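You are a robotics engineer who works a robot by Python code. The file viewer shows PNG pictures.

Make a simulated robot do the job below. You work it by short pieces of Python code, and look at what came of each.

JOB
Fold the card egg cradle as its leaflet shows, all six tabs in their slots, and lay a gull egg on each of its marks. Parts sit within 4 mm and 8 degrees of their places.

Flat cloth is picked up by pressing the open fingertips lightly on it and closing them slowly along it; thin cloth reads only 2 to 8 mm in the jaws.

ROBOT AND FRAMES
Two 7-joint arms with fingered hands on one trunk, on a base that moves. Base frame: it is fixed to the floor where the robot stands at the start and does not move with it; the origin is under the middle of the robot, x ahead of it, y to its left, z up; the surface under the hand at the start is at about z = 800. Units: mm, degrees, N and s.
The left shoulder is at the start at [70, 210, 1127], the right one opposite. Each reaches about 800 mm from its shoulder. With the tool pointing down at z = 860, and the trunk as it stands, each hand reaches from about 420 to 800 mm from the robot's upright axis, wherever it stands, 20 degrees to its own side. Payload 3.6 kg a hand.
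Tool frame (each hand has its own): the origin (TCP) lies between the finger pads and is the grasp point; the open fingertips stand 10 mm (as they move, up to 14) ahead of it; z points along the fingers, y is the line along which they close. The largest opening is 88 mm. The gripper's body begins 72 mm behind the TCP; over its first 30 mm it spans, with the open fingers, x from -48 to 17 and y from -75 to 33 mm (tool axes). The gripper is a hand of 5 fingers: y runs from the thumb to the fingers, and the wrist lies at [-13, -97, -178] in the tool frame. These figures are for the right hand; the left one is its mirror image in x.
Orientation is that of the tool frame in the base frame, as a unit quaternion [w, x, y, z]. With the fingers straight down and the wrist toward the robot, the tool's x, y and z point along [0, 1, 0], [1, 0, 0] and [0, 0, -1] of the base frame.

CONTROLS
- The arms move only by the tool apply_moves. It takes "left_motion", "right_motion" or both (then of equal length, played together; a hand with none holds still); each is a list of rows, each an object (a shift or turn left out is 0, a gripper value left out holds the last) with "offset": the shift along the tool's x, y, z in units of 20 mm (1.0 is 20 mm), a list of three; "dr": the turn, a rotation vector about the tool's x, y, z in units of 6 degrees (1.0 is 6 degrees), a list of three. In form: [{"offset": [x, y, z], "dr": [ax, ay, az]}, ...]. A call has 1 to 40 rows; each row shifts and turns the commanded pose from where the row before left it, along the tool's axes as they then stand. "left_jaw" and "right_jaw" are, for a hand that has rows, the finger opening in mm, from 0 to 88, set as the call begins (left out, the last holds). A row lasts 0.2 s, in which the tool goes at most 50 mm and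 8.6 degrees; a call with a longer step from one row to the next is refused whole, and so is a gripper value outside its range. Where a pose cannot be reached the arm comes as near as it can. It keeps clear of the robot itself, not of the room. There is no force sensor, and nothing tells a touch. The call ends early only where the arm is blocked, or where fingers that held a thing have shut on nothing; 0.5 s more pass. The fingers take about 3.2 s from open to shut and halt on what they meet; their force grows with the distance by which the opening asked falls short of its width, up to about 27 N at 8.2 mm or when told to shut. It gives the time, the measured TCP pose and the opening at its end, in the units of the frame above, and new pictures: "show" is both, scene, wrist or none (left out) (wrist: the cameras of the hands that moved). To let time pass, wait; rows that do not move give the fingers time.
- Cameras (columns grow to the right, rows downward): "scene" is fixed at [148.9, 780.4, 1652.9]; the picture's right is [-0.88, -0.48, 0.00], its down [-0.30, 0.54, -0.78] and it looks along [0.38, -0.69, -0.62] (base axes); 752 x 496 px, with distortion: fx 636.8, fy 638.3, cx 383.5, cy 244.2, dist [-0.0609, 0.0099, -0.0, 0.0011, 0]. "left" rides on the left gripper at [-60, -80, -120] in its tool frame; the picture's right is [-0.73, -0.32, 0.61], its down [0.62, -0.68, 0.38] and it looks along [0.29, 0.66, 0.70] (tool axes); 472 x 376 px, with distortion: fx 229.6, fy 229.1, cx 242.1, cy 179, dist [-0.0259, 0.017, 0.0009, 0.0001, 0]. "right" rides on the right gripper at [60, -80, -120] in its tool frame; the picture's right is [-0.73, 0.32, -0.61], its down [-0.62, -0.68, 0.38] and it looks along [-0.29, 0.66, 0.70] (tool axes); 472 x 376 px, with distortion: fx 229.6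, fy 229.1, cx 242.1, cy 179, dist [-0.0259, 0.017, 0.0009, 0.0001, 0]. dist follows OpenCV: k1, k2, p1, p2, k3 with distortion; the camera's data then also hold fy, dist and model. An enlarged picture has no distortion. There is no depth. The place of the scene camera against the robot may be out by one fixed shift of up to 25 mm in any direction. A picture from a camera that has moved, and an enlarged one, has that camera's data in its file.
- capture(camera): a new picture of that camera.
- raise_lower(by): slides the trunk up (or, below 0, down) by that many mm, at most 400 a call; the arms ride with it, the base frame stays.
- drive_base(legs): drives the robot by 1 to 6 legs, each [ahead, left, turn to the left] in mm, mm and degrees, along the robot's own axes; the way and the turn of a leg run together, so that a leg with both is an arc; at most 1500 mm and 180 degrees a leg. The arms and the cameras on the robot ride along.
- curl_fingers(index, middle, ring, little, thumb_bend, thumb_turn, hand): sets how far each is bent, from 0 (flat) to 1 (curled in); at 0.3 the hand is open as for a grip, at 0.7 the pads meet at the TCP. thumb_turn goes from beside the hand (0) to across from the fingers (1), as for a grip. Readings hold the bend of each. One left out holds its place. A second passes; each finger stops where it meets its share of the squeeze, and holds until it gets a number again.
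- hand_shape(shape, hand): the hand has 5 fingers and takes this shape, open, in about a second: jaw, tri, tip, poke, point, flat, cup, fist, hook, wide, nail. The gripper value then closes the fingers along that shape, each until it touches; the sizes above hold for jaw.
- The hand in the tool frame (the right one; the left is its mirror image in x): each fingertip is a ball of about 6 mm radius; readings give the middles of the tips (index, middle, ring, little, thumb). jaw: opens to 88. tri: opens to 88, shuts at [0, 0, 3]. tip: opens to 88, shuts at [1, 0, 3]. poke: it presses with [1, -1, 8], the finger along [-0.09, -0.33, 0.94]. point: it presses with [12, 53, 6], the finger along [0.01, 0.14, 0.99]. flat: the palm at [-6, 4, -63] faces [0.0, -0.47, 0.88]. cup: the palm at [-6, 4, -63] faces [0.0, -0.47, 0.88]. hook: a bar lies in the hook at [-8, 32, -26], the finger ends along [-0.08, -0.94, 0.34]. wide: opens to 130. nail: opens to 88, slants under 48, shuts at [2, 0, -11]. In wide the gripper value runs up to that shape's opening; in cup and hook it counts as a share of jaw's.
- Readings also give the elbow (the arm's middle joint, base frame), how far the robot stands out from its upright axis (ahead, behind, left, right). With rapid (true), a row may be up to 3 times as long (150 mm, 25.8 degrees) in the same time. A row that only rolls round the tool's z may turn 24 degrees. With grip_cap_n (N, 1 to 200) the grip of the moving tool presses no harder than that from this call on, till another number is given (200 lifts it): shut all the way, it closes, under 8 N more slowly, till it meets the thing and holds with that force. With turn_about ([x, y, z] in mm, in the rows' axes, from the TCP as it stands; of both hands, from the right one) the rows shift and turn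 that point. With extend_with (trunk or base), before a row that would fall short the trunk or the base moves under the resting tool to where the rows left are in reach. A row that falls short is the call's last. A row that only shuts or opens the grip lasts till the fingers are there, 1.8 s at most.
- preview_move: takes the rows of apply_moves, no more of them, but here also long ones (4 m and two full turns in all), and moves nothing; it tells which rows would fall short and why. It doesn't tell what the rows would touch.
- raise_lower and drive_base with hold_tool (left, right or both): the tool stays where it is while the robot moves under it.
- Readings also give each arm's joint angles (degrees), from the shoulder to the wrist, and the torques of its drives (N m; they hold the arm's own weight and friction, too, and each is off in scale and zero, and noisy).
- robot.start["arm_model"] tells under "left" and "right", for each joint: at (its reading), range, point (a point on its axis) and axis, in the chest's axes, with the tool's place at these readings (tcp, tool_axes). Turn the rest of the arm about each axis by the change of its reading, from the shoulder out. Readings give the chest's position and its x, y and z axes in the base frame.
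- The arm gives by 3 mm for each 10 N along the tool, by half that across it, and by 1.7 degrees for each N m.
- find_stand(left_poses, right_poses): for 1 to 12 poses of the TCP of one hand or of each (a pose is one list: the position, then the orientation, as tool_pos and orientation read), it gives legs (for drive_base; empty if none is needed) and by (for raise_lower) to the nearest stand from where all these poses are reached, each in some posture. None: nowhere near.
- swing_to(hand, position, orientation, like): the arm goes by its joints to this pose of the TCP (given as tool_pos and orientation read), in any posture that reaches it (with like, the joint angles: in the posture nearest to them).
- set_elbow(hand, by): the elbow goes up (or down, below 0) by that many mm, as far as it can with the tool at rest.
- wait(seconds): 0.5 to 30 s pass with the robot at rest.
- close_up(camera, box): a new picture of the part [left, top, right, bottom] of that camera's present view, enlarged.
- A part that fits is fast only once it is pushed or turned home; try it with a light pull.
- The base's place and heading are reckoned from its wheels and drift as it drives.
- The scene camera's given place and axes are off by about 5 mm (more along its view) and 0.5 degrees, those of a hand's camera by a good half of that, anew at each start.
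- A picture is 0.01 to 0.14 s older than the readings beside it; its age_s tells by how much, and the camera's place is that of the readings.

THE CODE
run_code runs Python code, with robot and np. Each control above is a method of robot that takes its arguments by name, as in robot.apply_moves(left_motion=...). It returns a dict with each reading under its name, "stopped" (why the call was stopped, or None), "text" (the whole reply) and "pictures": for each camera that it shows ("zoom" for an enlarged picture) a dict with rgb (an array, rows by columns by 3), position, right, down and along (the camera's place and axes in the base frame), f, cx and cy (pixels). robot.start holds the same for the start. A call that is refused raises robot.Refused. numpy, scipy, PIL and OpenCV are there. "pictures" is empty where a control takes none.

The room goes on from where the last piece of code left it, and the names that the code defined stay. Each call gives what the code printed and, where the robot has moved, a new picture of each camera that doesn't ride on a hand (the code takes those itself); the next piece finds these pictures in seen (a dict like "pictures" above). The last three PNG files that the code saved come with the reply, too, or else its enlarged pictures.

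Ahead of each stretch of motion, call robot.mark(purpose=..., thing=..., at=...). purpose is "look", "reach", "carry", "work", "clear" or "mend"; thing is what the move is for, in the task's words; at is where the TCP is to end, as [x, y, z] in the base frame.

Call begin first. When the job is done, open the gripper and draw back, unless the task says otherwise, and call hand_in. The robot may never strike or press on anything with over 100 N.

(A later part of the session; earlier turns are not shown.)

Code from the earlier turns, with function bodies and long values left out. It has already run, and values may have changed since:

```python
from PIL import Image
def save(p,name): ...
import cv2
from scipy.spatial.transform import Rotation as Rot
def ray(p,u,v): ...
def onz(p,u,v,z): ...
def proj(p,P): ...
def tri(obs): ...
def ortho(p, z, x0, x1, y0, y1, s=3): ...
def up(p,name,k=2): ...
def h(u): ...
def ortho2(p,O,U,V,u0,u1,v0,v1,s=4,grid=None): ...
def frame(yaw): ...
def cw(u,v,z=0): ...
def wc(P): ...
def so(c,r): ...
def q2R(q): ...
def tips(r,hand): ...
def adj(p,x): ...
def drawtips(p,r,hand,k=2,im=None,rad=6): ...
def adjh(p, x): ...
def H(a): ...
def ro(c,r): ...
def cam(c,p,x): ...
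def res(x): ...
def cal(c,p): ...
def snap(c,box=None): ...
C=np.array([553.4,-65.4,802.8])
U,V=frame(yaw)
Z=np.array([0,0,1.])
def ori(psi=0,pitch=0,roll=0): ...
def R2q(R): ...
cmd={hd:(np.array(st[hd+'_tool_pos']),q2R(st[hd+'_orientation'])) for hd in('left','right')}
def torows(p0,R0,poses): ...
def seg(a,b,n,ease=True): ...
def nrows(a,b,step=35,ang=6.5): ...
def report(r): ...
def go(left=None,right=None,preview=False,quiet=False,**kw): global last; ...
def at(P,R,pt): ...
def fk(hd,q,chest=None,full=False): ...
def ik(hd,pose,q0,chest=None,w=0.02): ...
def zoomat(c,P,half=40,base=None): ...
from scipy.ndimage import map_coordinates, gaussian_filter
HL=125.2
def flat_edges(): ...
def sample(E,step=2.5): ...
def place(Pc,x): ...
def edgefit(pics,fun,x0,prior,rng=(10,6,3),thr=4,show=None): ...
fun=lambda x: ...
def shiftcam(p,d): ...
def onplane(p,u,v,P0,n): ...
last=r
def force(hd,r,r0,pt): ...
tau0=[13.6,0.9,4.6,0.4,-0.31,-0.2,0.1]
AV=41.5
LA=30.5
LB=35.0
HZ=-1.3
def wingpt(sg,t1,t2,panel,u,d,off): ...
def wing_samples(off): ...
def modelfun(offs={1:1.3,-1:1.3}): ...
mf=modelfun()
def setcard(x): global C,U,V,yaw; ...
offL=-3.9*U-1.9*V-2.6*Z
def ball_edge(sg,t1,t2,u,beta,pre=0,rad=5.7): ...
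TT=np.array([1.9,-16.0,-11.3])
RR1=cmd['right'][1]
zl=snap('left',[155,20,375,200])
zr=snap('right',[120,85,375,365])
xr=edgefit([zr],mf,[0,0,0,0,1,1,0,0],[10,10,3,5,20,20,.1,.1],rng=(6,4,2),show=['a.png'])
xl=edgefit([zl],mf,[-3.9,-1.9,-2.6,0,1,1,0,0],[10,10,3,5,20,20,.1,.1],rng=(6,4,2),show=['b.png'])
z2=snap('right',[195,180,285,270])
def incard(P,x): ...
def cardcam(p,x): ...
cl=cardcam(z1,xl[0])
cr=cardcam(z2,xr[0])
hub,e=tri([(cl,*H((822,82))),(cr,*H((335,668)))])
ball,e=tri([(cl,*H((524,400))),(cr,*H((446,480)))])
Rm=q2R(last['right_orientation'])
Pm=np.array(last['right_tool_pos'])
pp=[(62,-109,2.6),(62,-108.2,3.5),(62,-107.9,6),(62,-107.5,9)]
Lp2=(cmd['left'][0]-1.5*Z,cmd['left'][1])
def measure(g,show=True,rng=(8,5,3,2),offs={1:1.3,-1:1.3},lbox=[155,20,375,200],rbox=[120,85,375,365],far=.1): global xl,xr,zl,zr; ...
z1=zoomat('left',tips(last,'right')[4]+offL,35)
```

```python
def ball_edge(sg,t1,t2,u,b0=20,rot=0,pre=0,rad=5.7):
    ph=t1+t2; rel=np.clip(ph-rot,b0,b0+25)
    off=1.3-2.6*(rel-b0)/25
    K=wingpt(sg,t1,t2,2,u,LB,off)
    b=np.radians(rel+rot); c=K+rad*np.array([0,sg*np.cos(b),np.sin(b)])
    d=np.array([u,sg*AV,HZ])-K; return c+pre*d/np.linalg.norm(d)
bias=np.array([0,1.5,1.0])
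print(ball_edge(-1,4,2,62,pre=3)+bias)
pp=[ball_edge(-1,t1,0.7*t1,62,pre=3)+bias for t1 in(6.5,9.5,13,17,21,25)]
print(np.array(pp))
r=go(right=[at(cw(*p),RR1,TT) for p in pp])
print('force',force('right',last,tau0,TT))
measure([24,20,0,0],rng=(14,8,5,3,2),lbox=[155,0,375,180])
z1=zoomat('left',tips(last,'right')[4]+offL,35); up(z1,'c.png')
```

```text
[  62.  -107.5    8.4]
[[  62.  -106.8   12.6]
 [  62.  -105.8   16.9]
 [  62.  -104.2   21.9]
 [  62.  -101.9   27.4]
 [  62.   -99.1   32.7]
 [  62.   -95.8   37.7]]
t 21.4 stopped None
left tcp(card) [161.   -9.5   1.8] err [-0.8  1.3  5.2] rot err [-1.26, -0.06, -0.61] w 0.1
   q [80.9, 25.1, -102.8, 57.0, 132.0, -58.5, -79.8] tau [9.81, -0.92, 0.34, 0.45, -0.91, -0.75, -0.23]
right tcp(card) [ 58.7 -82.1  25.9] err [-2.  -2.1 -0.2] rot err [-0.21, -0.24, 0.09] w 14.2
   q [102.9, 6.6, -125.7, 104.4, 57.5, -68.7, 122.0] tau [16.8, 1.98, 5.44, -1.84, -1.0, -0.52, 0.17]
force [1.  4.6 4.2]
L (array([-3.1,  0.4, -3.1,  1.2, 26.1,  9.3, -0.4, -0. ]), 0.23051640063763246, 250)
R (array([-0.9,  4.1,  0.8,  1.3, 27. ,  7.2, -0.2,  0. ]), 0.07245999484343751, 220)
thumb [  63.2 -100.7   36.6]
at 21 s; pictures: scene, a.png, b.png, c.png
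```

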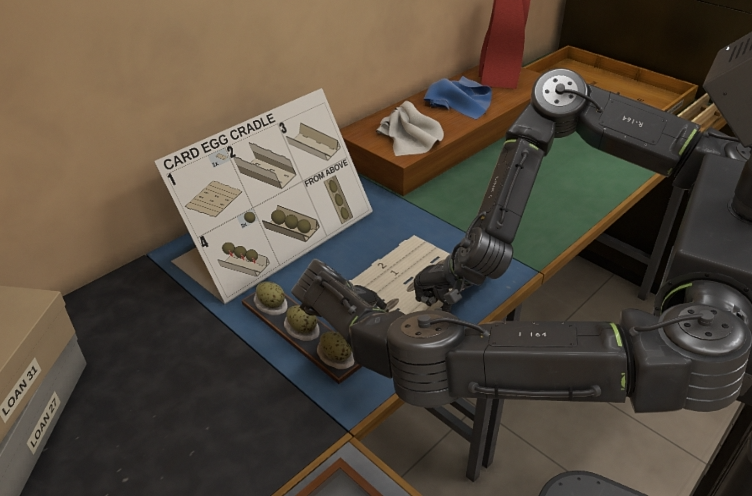

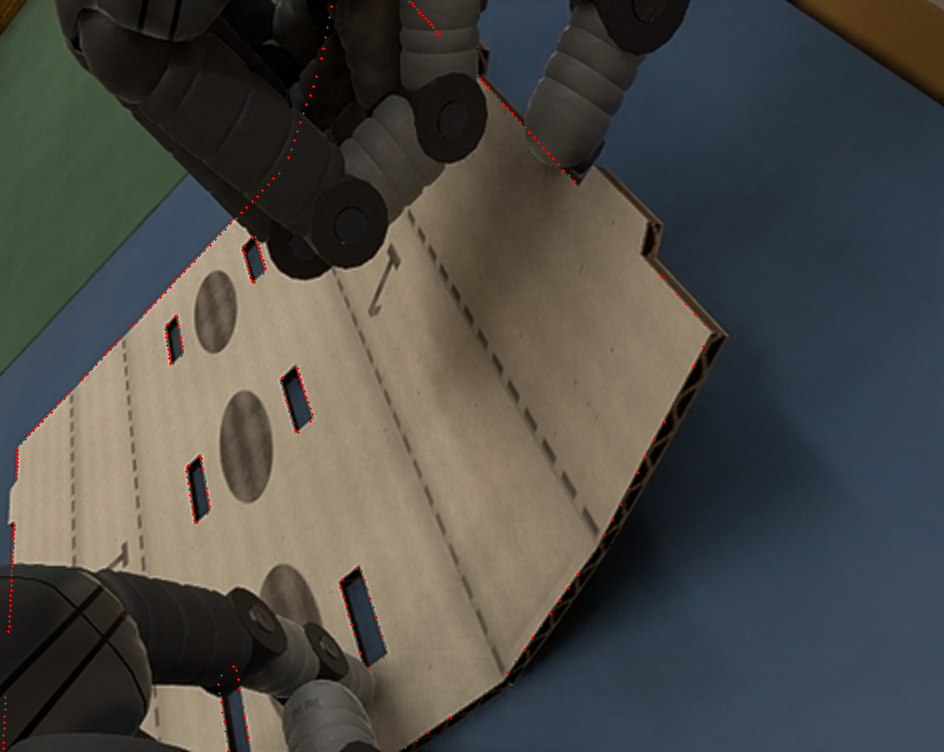

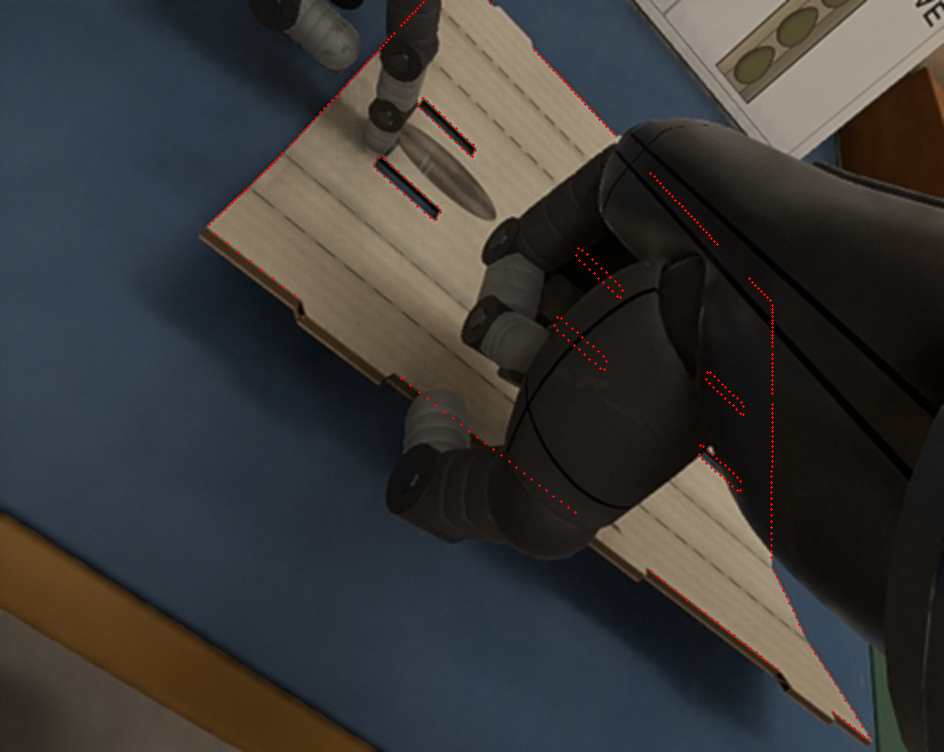

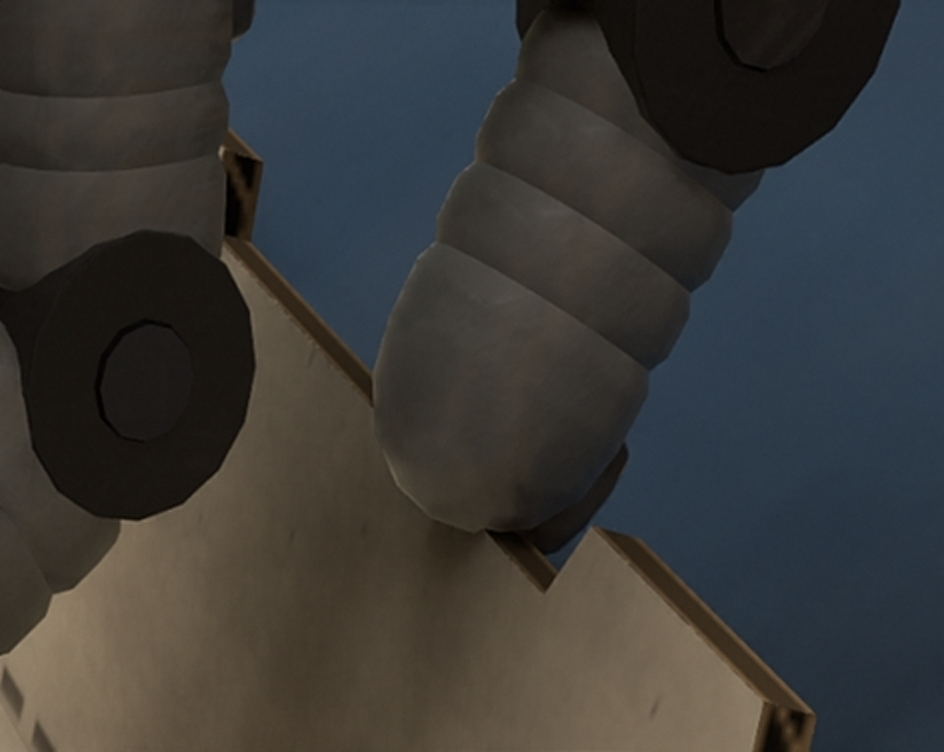

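```python
setcard([-0.5,3.1,0,1.2])
cur=wc(cmd['right'][0]+cmd['right'][1].apply(TT)); nom=ball_edge(-1,26.5,8,63)
print(cur,nom,cur-nom)
def wingaxes(sg,t1,t2):
    K=wingpt(sg,t1,t2,2,0,LB,0);d=np.array([0,sg*AV,HZ])-K;d/=np.linalg.norm(d)
    t=np.array([0,sg*d[2],-sg*d[1]]); return d,t
d,t=wingaxes(-1,26.5,8); o=cur-nom-bias; print(o@d,o@t,t)
pre0,tan0=o@d,o@t
def arcpose(sg,t1,t2,u,rot,pre,tan,R0,pt,b0=20):
    d,t=wingaxes(sg,t1,t2)
    p=ball_edge(sg,t1,t2,u,b0,rot)+bias+pre*d+tan*t
    return at(cw(*p),Rot.from_rotvec(U*np.radians(-sg*rot))*R0,pt)
ps=[]
for k,f in enumerate(np.arange(1,8)/7):
    ps.append(arcpose(-1,26.5+f*33.5,8+f*14,cur[0],f*16,pre0+f*1.0,tan0,RR1,TT))
print(np.array([wc(p+R.apply(TT)) for p,R in ps]),ps[-1][1].as_matrix())
r=go(right=ps)
print('force',force('right',last,tau0,TT))
measure([61,17,0,0],rng=(14,8,5,3,2),lbox=[145,0,365,180])
z1=zoomat('left',tips(last,'right')[4]+offL,35); up(z1,'c.png')
```

```text
[ 64.6 -97.6  37.7] [  63.  -102.5   35.2] [1.6 4.8 2.5]
2.1118491672948974 2.9753269910522118 [0.  0.5 0.9]
[[ 64.6 -93.5  42.9]
 [ 64.6 -88.9  47.7]
 [ 64.6 -83.9  52.1]
 [ 64.6 -78.4  55.9]
 [ 64.6 -72.7  59.1]
 [ 64.6 -66.6  61.6]
 [ 64.6 -60.4  63.6]] [[ 0.2  0.9 -0.3]
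 [ 1.  -0.2  0.1]
 [ 0.  -0.3 -1. ]]
t 23.4 stopped None
left tcp(card) [161.4  -8.9   3. ] err [-1.   1.6  6.4] rot err [-1.26, -0.06, -0.61] w 0.1
   q [80.7, 24.8, -102.7, 56.4, 132.1, -58.6, -80.0] tau [9.42, -0.85, 0.58, 0.24, -0.9, -0.83, -0.3]
right tcp(card) [ 61.8 -50.6  49.9] err [-1.2 -2.3  1.8] rot err [-0.1, 0.31, 0.08] w 13.8
   q [100.2, 12.3, -117.1, 90.2, 78.6, -64.4, 94.1] tau [14.31, 1.37, 4.65, -2.22, -0.88, 0.23, 0.17]
force [ 4.1  7.1 -2.9]
L (array([-3.4, -0.1, -1.6,  0.5, 65.2,  5.8, -0.4, -0. ]), 0.2434806823465777, 258)
R (array([ 1.4,  2.3,  0.5,  1.2, 59. , 18.3, -0.4, -0. ]), 0.43608071157240813, 259)
thumb [ 63.3 -63.6  64.8]
at 23 s; pictures: scene, a.png, b.png, c.png
```

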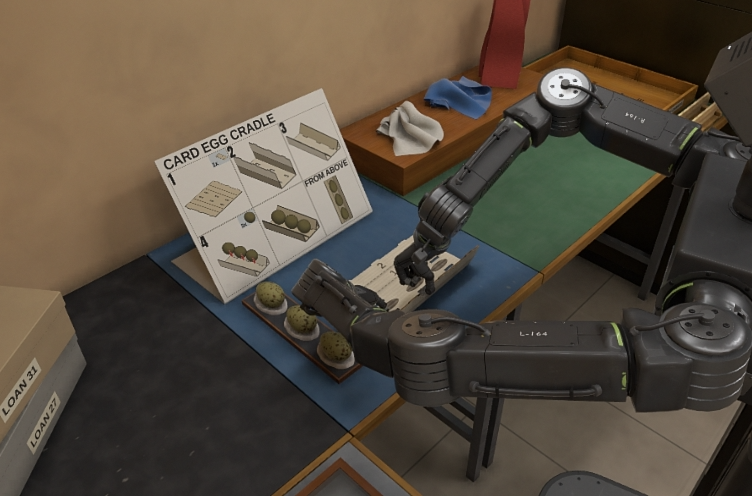

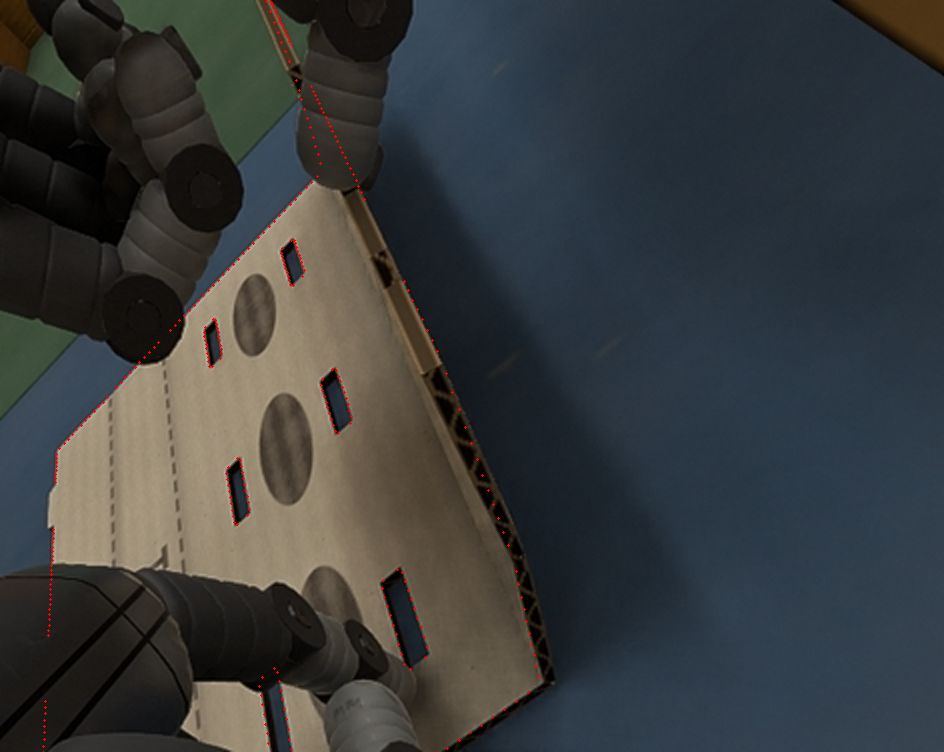

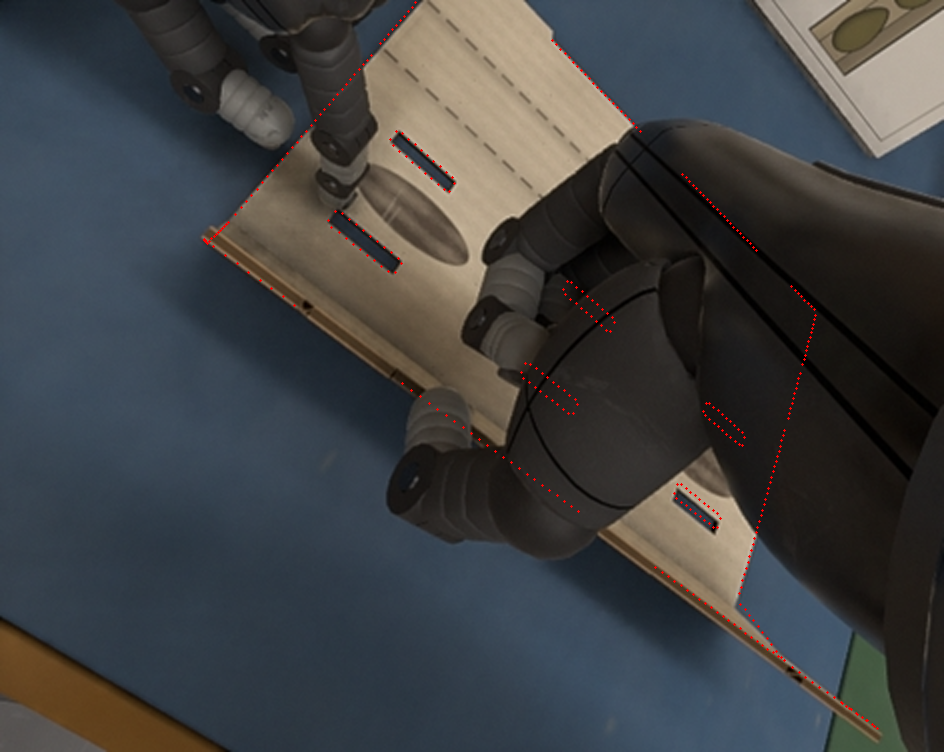

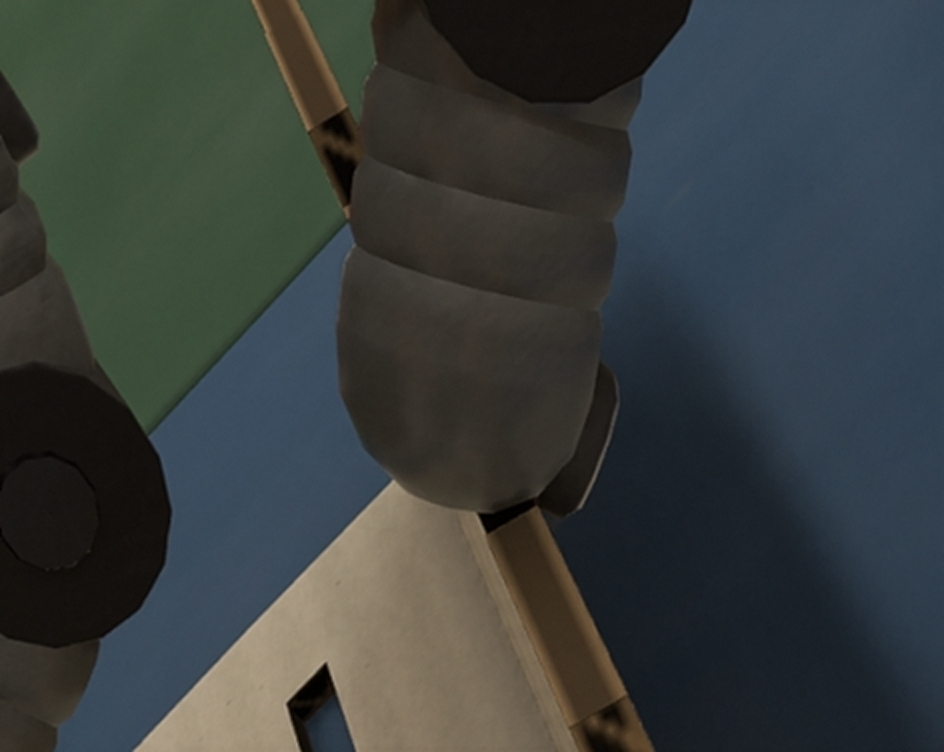

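```python
def basefit(p,x0,far_flat=True,rng=(6,4,2),show=None):
    mf=modelfun({1:1.3} if far_flat else {})
    return edgefit([p],mf,list(x0)+[0,0,0,0],[10,10,5,5,.1,.1,.1,.1],rng=rng,show=show)
def outline(sg,t1,t2,u):
    o=[]
    for pn,L in((1,LA),(2,LB),(2,LB+4)):
        o.append(wingpt(sg,t1,t2,pn,u,np.array([0,L,L,0]),np.array([1.3,1.3,-1.3,-1.3])))
    return o
def section(p,x,u=HL,models=(),v0=-100,v1=100,z0=-10,z1=80,s=6,balls=()):
    q=cardcam(p,x)
    im=ortho2(q,np.array([u,0,0.]),np.array([0,1.,0]),np.array([0,0,1.]),v0,v1,z0,z1,s)
    im=np.clip(255*(im/255.)**0.7,0,255).astype(np.uint8)
    def px(P): return np.round(np.stack([(v1-P[...,1])*s,(z1-P[...,2])*s],-1)*16).astype(np.int32)
    for sg,t1,t2 in models:
        for o in outline(sg,t1,t2,u): cv2.polylines(im,[px(o)],True,(255,0,0),1,cv2.LINE_AA,4)
    for b in balls: cv2.circle(im,tuple(int(a) for a in px(np.array(b))),6*s*16,(0,255,0),1,cv2.LINE_AA,4)
    for v in range(int(np.ceil(v0/10))*10,v1,10):
        for z in range(0,z1,10): cv2.circle(im,((v1-v)*s,(z1-z)*s),1,(255,255,0),-1)
        cv2.putText(im,str(v),((v1-v)*s-12,im.shape[0]-5),0,0.4,(255,255,0))
    return im
def fitwing(p,x,sg,g,u=HL,w=12):
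    q=cardcam(p,x); G=gaussian_filter(p['rgb'].astype(float).max(2),0.6); G=np.minimum(G,60)
    def val(P):
        uv=proj(q,P.reshape(-1,3)); return map_coordinates(G,[uv[:,1],uv[:,0]],order=1,mode='nearest').mean()
    D,O=np.meshgrid(np.linspace(3,29,40),[-1.1,-.55,0,.55,1.1])
    a=np.arange(g[0]-w,g[0]+w,.25); t1=a[np.argmin([val(wingpt(sg,t,0,1,u,D,O)) for t in a])]
    b=np.arange(g[1]-2*w,g[1]+2*w,.25); t2=b[np.argmin([val(wingpt(sg,t1,t,2,u,D*34/29,O)) for t in b])]
    return float(t1),float(t2)
xl=basefit(zl,[-3.4,-1,-2.6,.5]);print(xl)
w=fitwing(zl,xl[0],-1,(58,15));print(w)
Image.fromarray(section(zl,xl[0],models=[(-1,*w)])).save('a.png')
xr=basefit(zr,[0,1,0,.5],show=['b.png']);print(xr)
print(incard(np.array(last['right_tool_pos'])+q2R(last['right_orientation']).apply(TT),xr[0]),last['right_fingertips'][4])
```

```text
(array([-3.4, -0.1, -1.7,  0.5,  0. ,  0. , -0.4, -0. ]), 0.21402379527320575, 200)
(64.25, 11.75)
(array([ 1.1,  1.2,  0.6,  0.4,  0. ,  0. , -0.2, -0. ]), 0.16776216709718483, 173)
[ 62.6 -63.3  64.8] [2.0, -17.6, -10.5]
at 23 s; pictures: a.png, b.png
```

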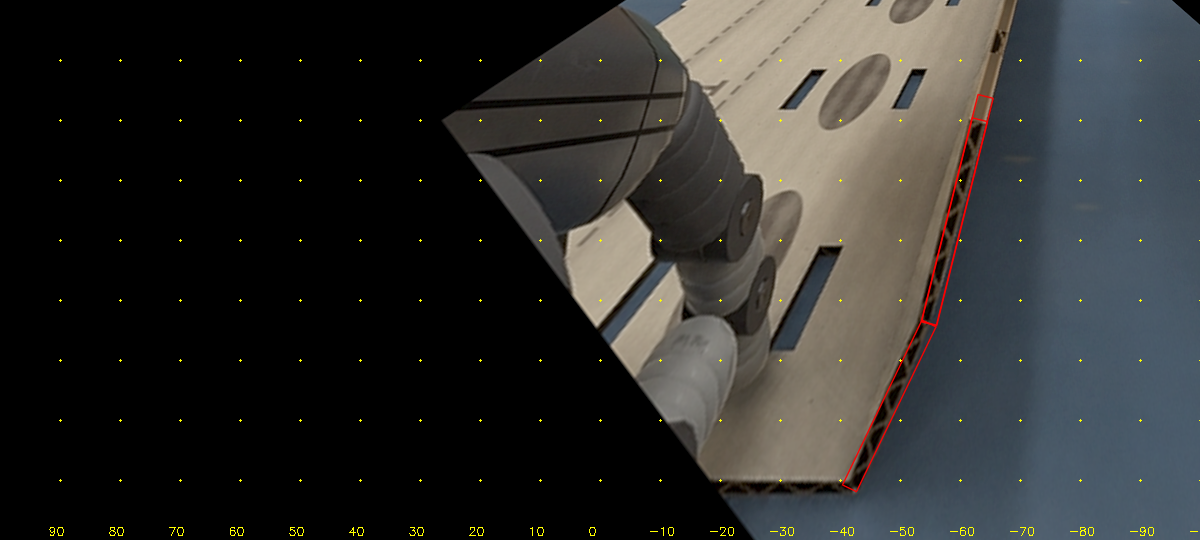

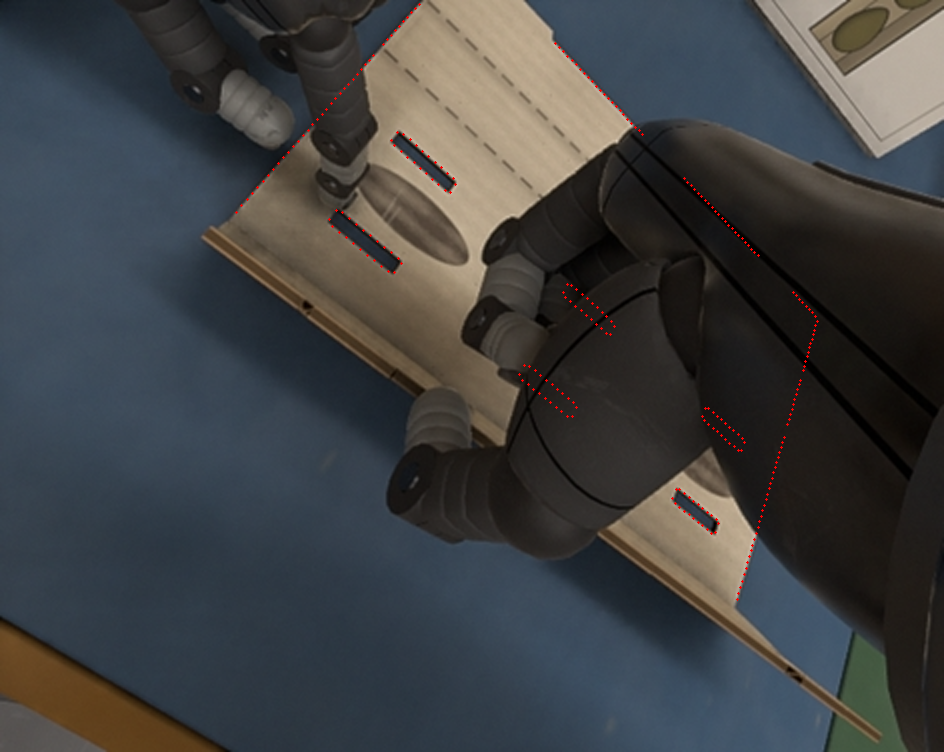

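```python
setcard([0.3,1.0,0,0.45])
cur=wc(cmd['right'][0]+cmd['right'][1].apply(TT)); R0=Rot.from_rotvec(U*np.radians(-16))*cmd['right'][1]
d,t=wingaxes(-1,64.2,11.8); o=cur-ball_edge(-1,64.2,11.8,cur[0],25,16)-bias; pre0,tan0=o@d,o@t; print(cur,pre0,tan0)
print('holder',incard(tips(last,'left')[0],[-3.7,-1.1,-1.7,0]))
ps=[arcpose(-1,64.2+f*29,11.8+f*4,cur[0],16+f*14,pre0+f*2.0,tan0,R0,TT,25) for f in np.arange(1,7)/6]
print(np.array([wc(p+R.apply(TT)) for p,R in ps]))
r=go(right=ps)
print('force',force('right',last,tau0,TT),last['right_fingertips'][4])
def look(sg,g,tip=4,far_flat=True,lbox=[135,10,355,190],rbox=[120,85,375,365],others=()):
    global zl,zr,xl,xr,w,ballc
    zl=snap('left',lbox); zr=snap('right',rbox)
    xl=basefit(zl,[-3.7,-1.3,-2.2,0],far_flat,show=['b.png']);print('L',xl)
    xr=basefit(zr,[0,0,0,xl[0][3]],far_flat,show=['c.png']);print('R',xr)
    w=fitwing(zl,xl[0],sg,g);print('angles',w,'edge',wingpt(sg,*w,2,0,LB,0))
    ballc=incard(tips(last,'right')[tip],xr[0]);print('ball',ballc)
    Image.fromarray(section(zl,xl[0],models=[(sg,*w)]+list(others),balls=[ballc])).save('a.png')
look(-1,(94,15))
```

```text
[ 64.7 -60.9  63.6] 3.805730974518514 3.379769997461755
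holder [111.  -12.2   6.8]
[[ 64.7 -55.2  64.7]
 [ 64.7 -49.4  65.4]
 [ 64.7 -43.7  65.5]
 [ 64.7 -38.   65.1]
 [ 64.7 -32.4  64.3]
 [ 64.7 -27.   62.9]]
t 25.2 stopped None
left tcp(card) [161.   -8.6   3. ] err [-1.2  1.6  6.4] rot err [-1.49, -0.05, -0.5] w 0.1
   q [80.7, 24.9, -102.6, 56.5, 132.1, -58.6, -80.0] tau [9.9, -0.12, 0.21, 0.31, -1.08, -0.55, -0.23]
right tcp(card) [ 61.9 -17.8  48. ] err [-1.2  1.3  3. ] rot err [0.06, 0.32, 0.32] w 12.3
   q [93.4, 9.6, -110.6, 67.4, 95.6, -70.2, 69.0] tau [13.24, -0.56, 3.74, -0.07, -0.25, 0.22, 0.06]
force [ 3.3  1.9 -3.1] [1.8, -16.4, -11.8]
L (array([-4.2, -3.4, -1.7, -0.2,  0. ,  0. , -0. , -0. ]), 0.22643255695052342, 82)
R (array([ 0.2, -1.4,  0.7, -0.5,  0. , -0. , -0.7, -0. ]), 0.2989869879467314, 165)
angles (101.5, 38.75) edge [ 0.  -8.5 51. ]
ball [ 63.  -24.9  65.9]
at 25 s; pictures: scene, b.png, c.png, a.png
```

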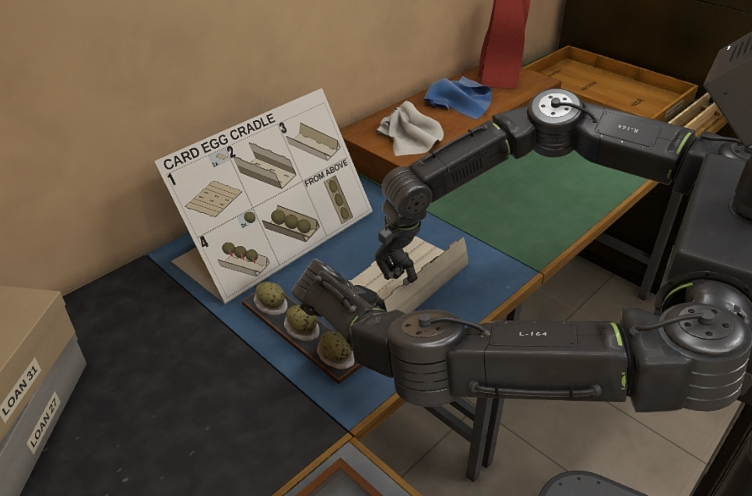

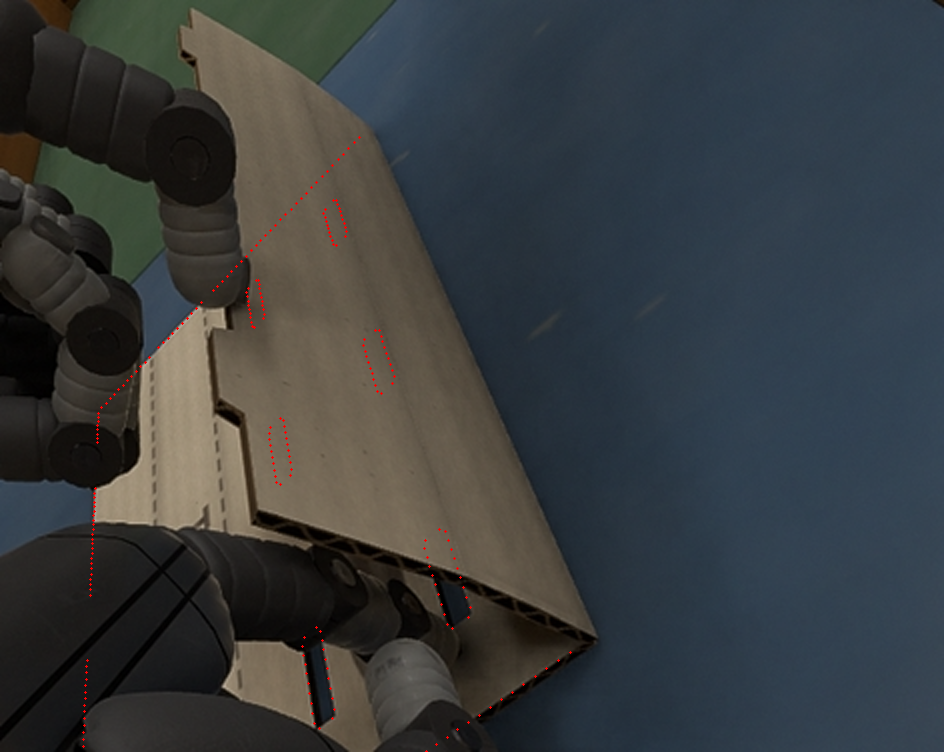

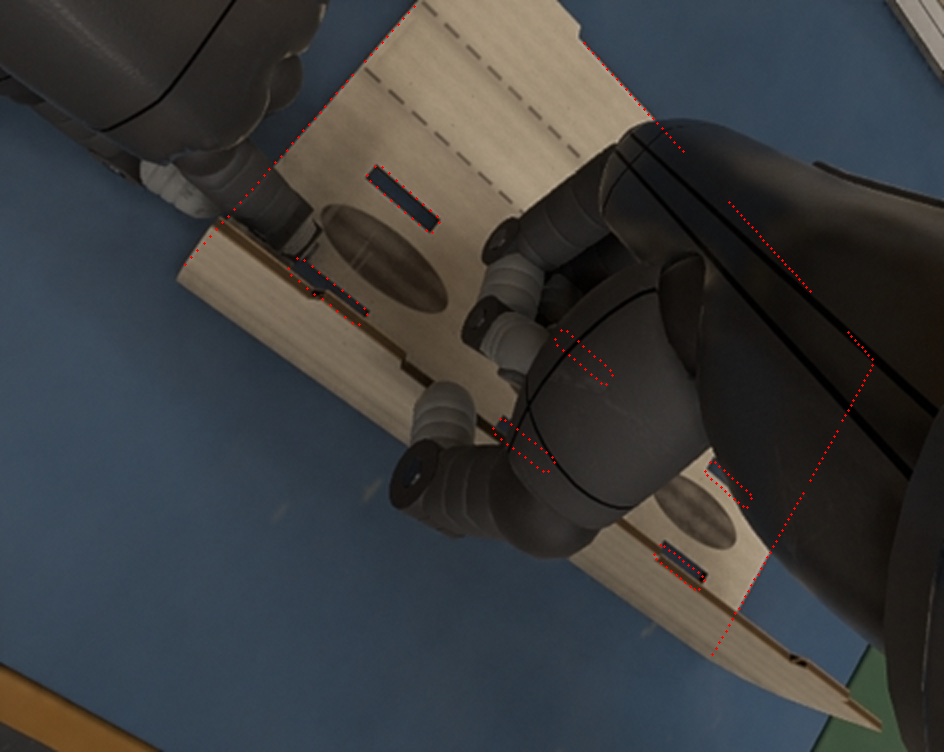

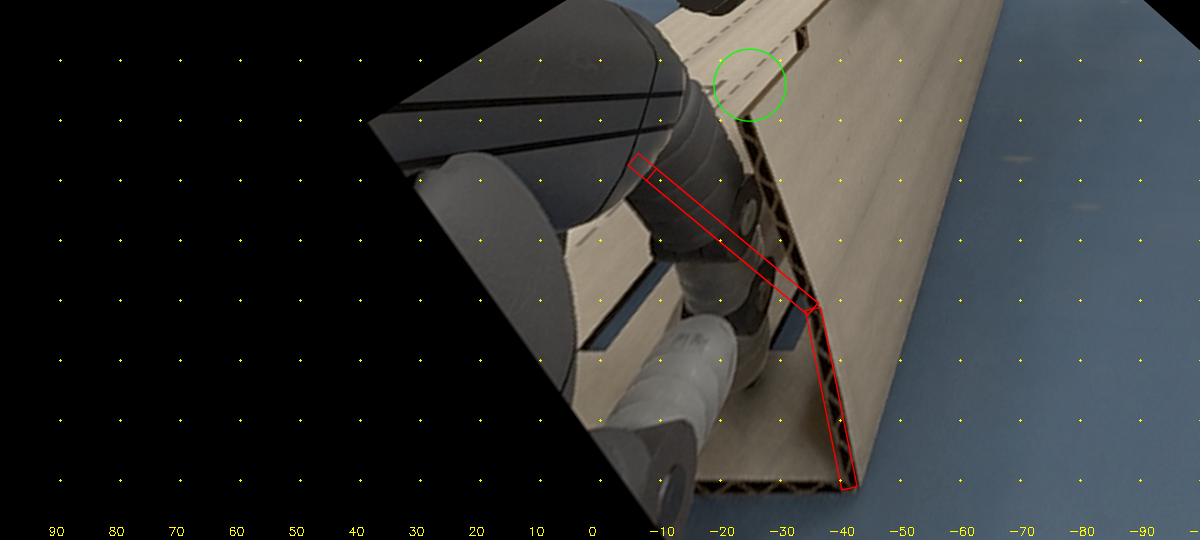

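```python
cur=wc(cmd['right'][0]+cmd['right'][1].apply(TT)); Rc=cmd['right'][1]
def rotU(a,R): return Rot.from_rotvec(U*np.radians(a))*R
ps=[at(cw(cur[0],cur[1]-0.5*f,cur[2]-6*f),rotU(6*f,Rc),TT) for f in(0.25,0.5,0.75,1)]
r=go(right=ps)
print('force',force('right',last,tau0,TT),last['right_fingertips'][4])
def fitwing(p,x,sg,g,u=HL,w=15):
    q=cardcam(p,x); G=np.log(gaussian_filter(p['rgb'].astype(float)[...,2],0.6)+5)
    def val(P):
        uv=proj(q,P.reshape(-1,3)); return map_coordinates(G,[uv[:,1],uv[:,0]],order=1,mode='nearest').mean()
    D,O=np.meshgrid(np.linspace(3,29,40),[-1,-.5,0,.5,1]);D2,O2=np.meshgrid(np.linspace(3,29,40),[-2.2,-1.7,1.7,2.2])
    a=np.arange(g[0]-w,g[0]+w,.25); t1=a[np.argmin([val(wingpt(sg,t,0,1,u,D,O))-val(wingpt(sg,t,0,1,u,D2,O2)) for t in a])]
    b=np.arange(g[1]-2*w,g[1]+2*w,.25); t2=b[np.argmin([val(wingpt(sg,t1,t,2,u,D*34/29,O))-val(wingpt(sg,t1,t,2,u,D2*34/29,O2)) for t in b])]
    return float(t1),float(t2)
look(-1,(92,28))
```

```text
t 26.6 stopped None
left tcp(card) [161.1  -8.5   2.8] err [-1.1  1.7  6.2] rot err [-1.49, -0.05, -0.5] w 0.1
   q [80.7, 24.9, -102.6, 56.5, 132.2, -58.7, -80.0] tau [10.35, 0.4, 0.35, 0.17, -1.15, -0.41, -0.27]
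right tcp(card) [ 62.  -22.1  39.1] err [-1.1 -0.6  0.9] rot err [-0.05, 0.36, 0.04] w 12.4
   q [90.5, 8.1, -108.5, 61.0, 99.8, -73.3, 63.1] tau [15.97, 0.8, 3.84, -0.53, -0.37, 0.29, 0.13]
force [0.7 2.9 1.7] [1.8, -15.4, -11.6]
L (array([-4.1, -3.6, -1.7, -0.2,  0. , -0. , -0. , -0. ]), 0.19816949421791774, 70)
R (array([-0. ,  1. , -0.5,  0.2,  0. ,  0. , -0.5, -0. ]), 0.21709366106479797, 132)
angles (103.5, 9.5) edge [  0.  -20.7  60.6]
ball [ 63.6 -28.2  58.1]
at 27 s; pictures: scene, b.png, c.png, a.png
```

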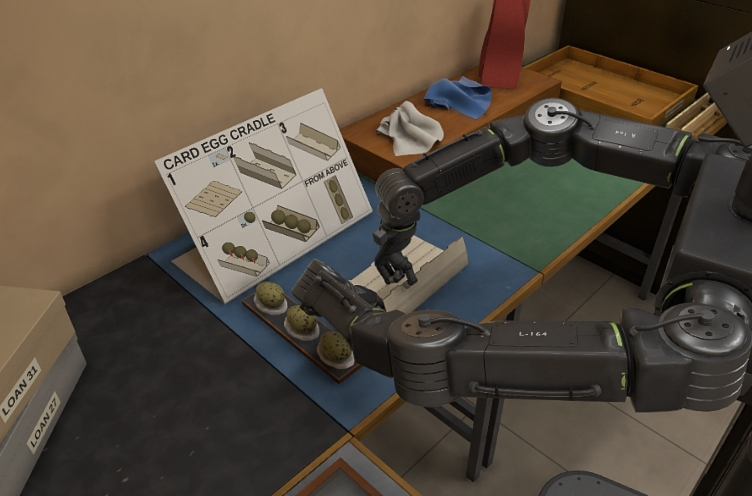

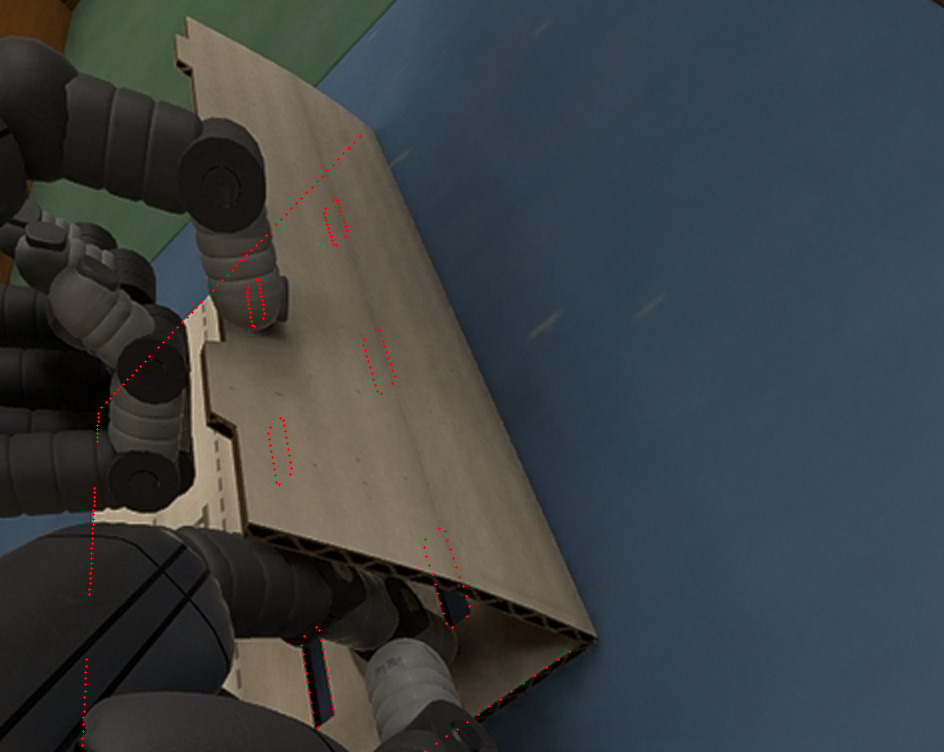

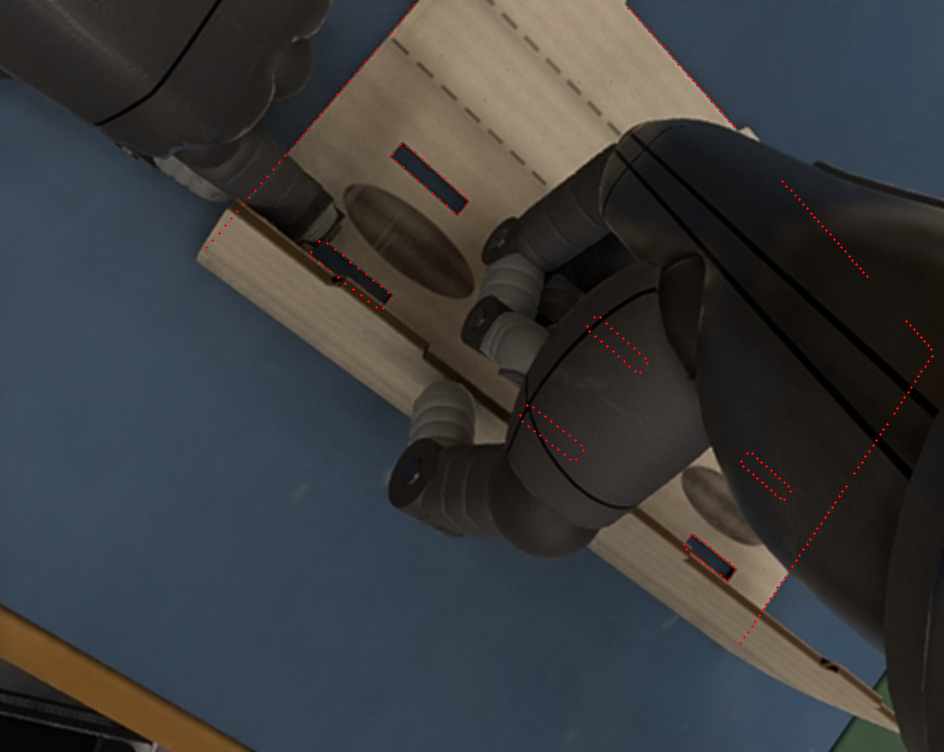

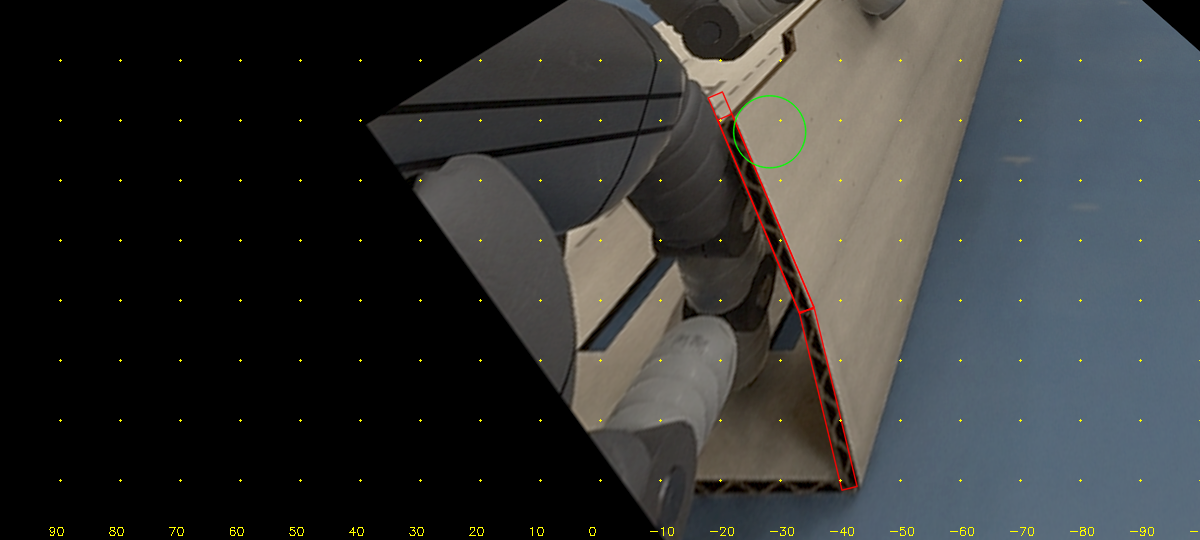

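```python
from scipy.interpolate import PchipInterpolator
def spline(p0,wps,step=28,ang=6.0,nmin=2):
    """smooth path through the waypoints, eased at both ends"""
    ps=[p0]+list(wps); R0=p0[1]
    P=np.array([p for p,R in ps]); Q=np.array([(R*R0.inv()).as_rotvec() for p,R in ps])
    L=[max(np.linalg.norm(P[i+1]-P[i])/step,np.degrees((ps[i][1].inv()*ps[i+1][1]).magnitude())/ang,0.8) for i in range(len(ps)-1)]
    s=np.r_[0,np.cumsum(L)]; n=max(nmin,int(np.ceil(s[-1]*1.1)))
    t=np.arange(1,n+1)/n; t=(0.5*t+0.5*t*t*(3-2*t))*s[-1]
    fp=PchipInterpolator(s,P);fq=PchipInterpolator(s,Q)
    return [(fp(x),Rot.from_rotvec(fq(x))*R0) for x in t]
TI=np.array([2.0,21.5,-10.5])
RF=ori(18,3)
Fh=at(cw(58,119,18),RF,TI)
ps=spline(cmd['right'],[at(cw(62,-38,80),ori(2,31),TT),(cw(50,15,92),ori(12,16)),at(cw(56,110,50),ori(18,5),TI),Fh],step=22,ang=5)
print(len(ps)); go(right=ps,preview=True)
robot.mark(purpose='reach',thing='far edge of the card',at=Fh[0].tolist())
r=go(right=ps,right_jaw=30)
print(r['right_fingertips'],r['right_bend'])
look(-1,(88,3))
pr=snap('right');Image.fromarray(drawtips(pr,last,'right')).save('b.png')
```

```text
12
every row is in reach
right fingertips at the last pose, as now bent (base frame): [[657.0, -38.0, 851.0], [667.0, -49.0, 852.0], [665.0, -62.0, 858.0], [666.0, -72.0, 864.0], [651.0, -40.0, 824.0]]
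t 29.7 stopped None
left tcp(card) [160.9  -8.6   2.9] err [-1.3  1.6  6.3] rot err [-1.38, -0.05, -0.39] w 0.1
   q [80.7, 25.0, -102.7, 56.7, 132.1, -58.6, -80.1] tau [9.91, -0.46, 0.41, -0.23, -1.14, -0.4, -0.25]
right tcp(card) [48.3 99.7  8.8] err [-1.   1.   0.2] rot err [-0.07, -0.16, 0.22] w 31.1
   q [88.7, 10.9, -116.2, 60.6, 70.3, -44.3, 60.5] tau [17.49, -0.24, 4.52, -0.27, -0.35, 0.28, 0.16]
[[1.1, 21.3, -11.3], [-8.1, -2.2, -39.8], [-20.7, -6.0, -46.4], [-30.7, -7.3, -52.0], [1.3, -22.7, -12.0]] [0.66, 0.93, 0.95, 0.96, 0.47, 1.0]
L (array([-3.9, -1.7, -2.2,  0. ,  0. ,  0. , -0.4, -0. ]), 0.24650951407276567, 219)
R (array([ 0.7,  0. ,  1.1,  0.1, -0. , -0. ,  0. ,  0. ]), 0.016781509462613392, 89)
angles (99.5, 21.0) edge [  0.  -18.7  58.9]
ball [42.  78.3 20.9]
at 30 s; pictures: scene, c.png, a.png, b.png
```

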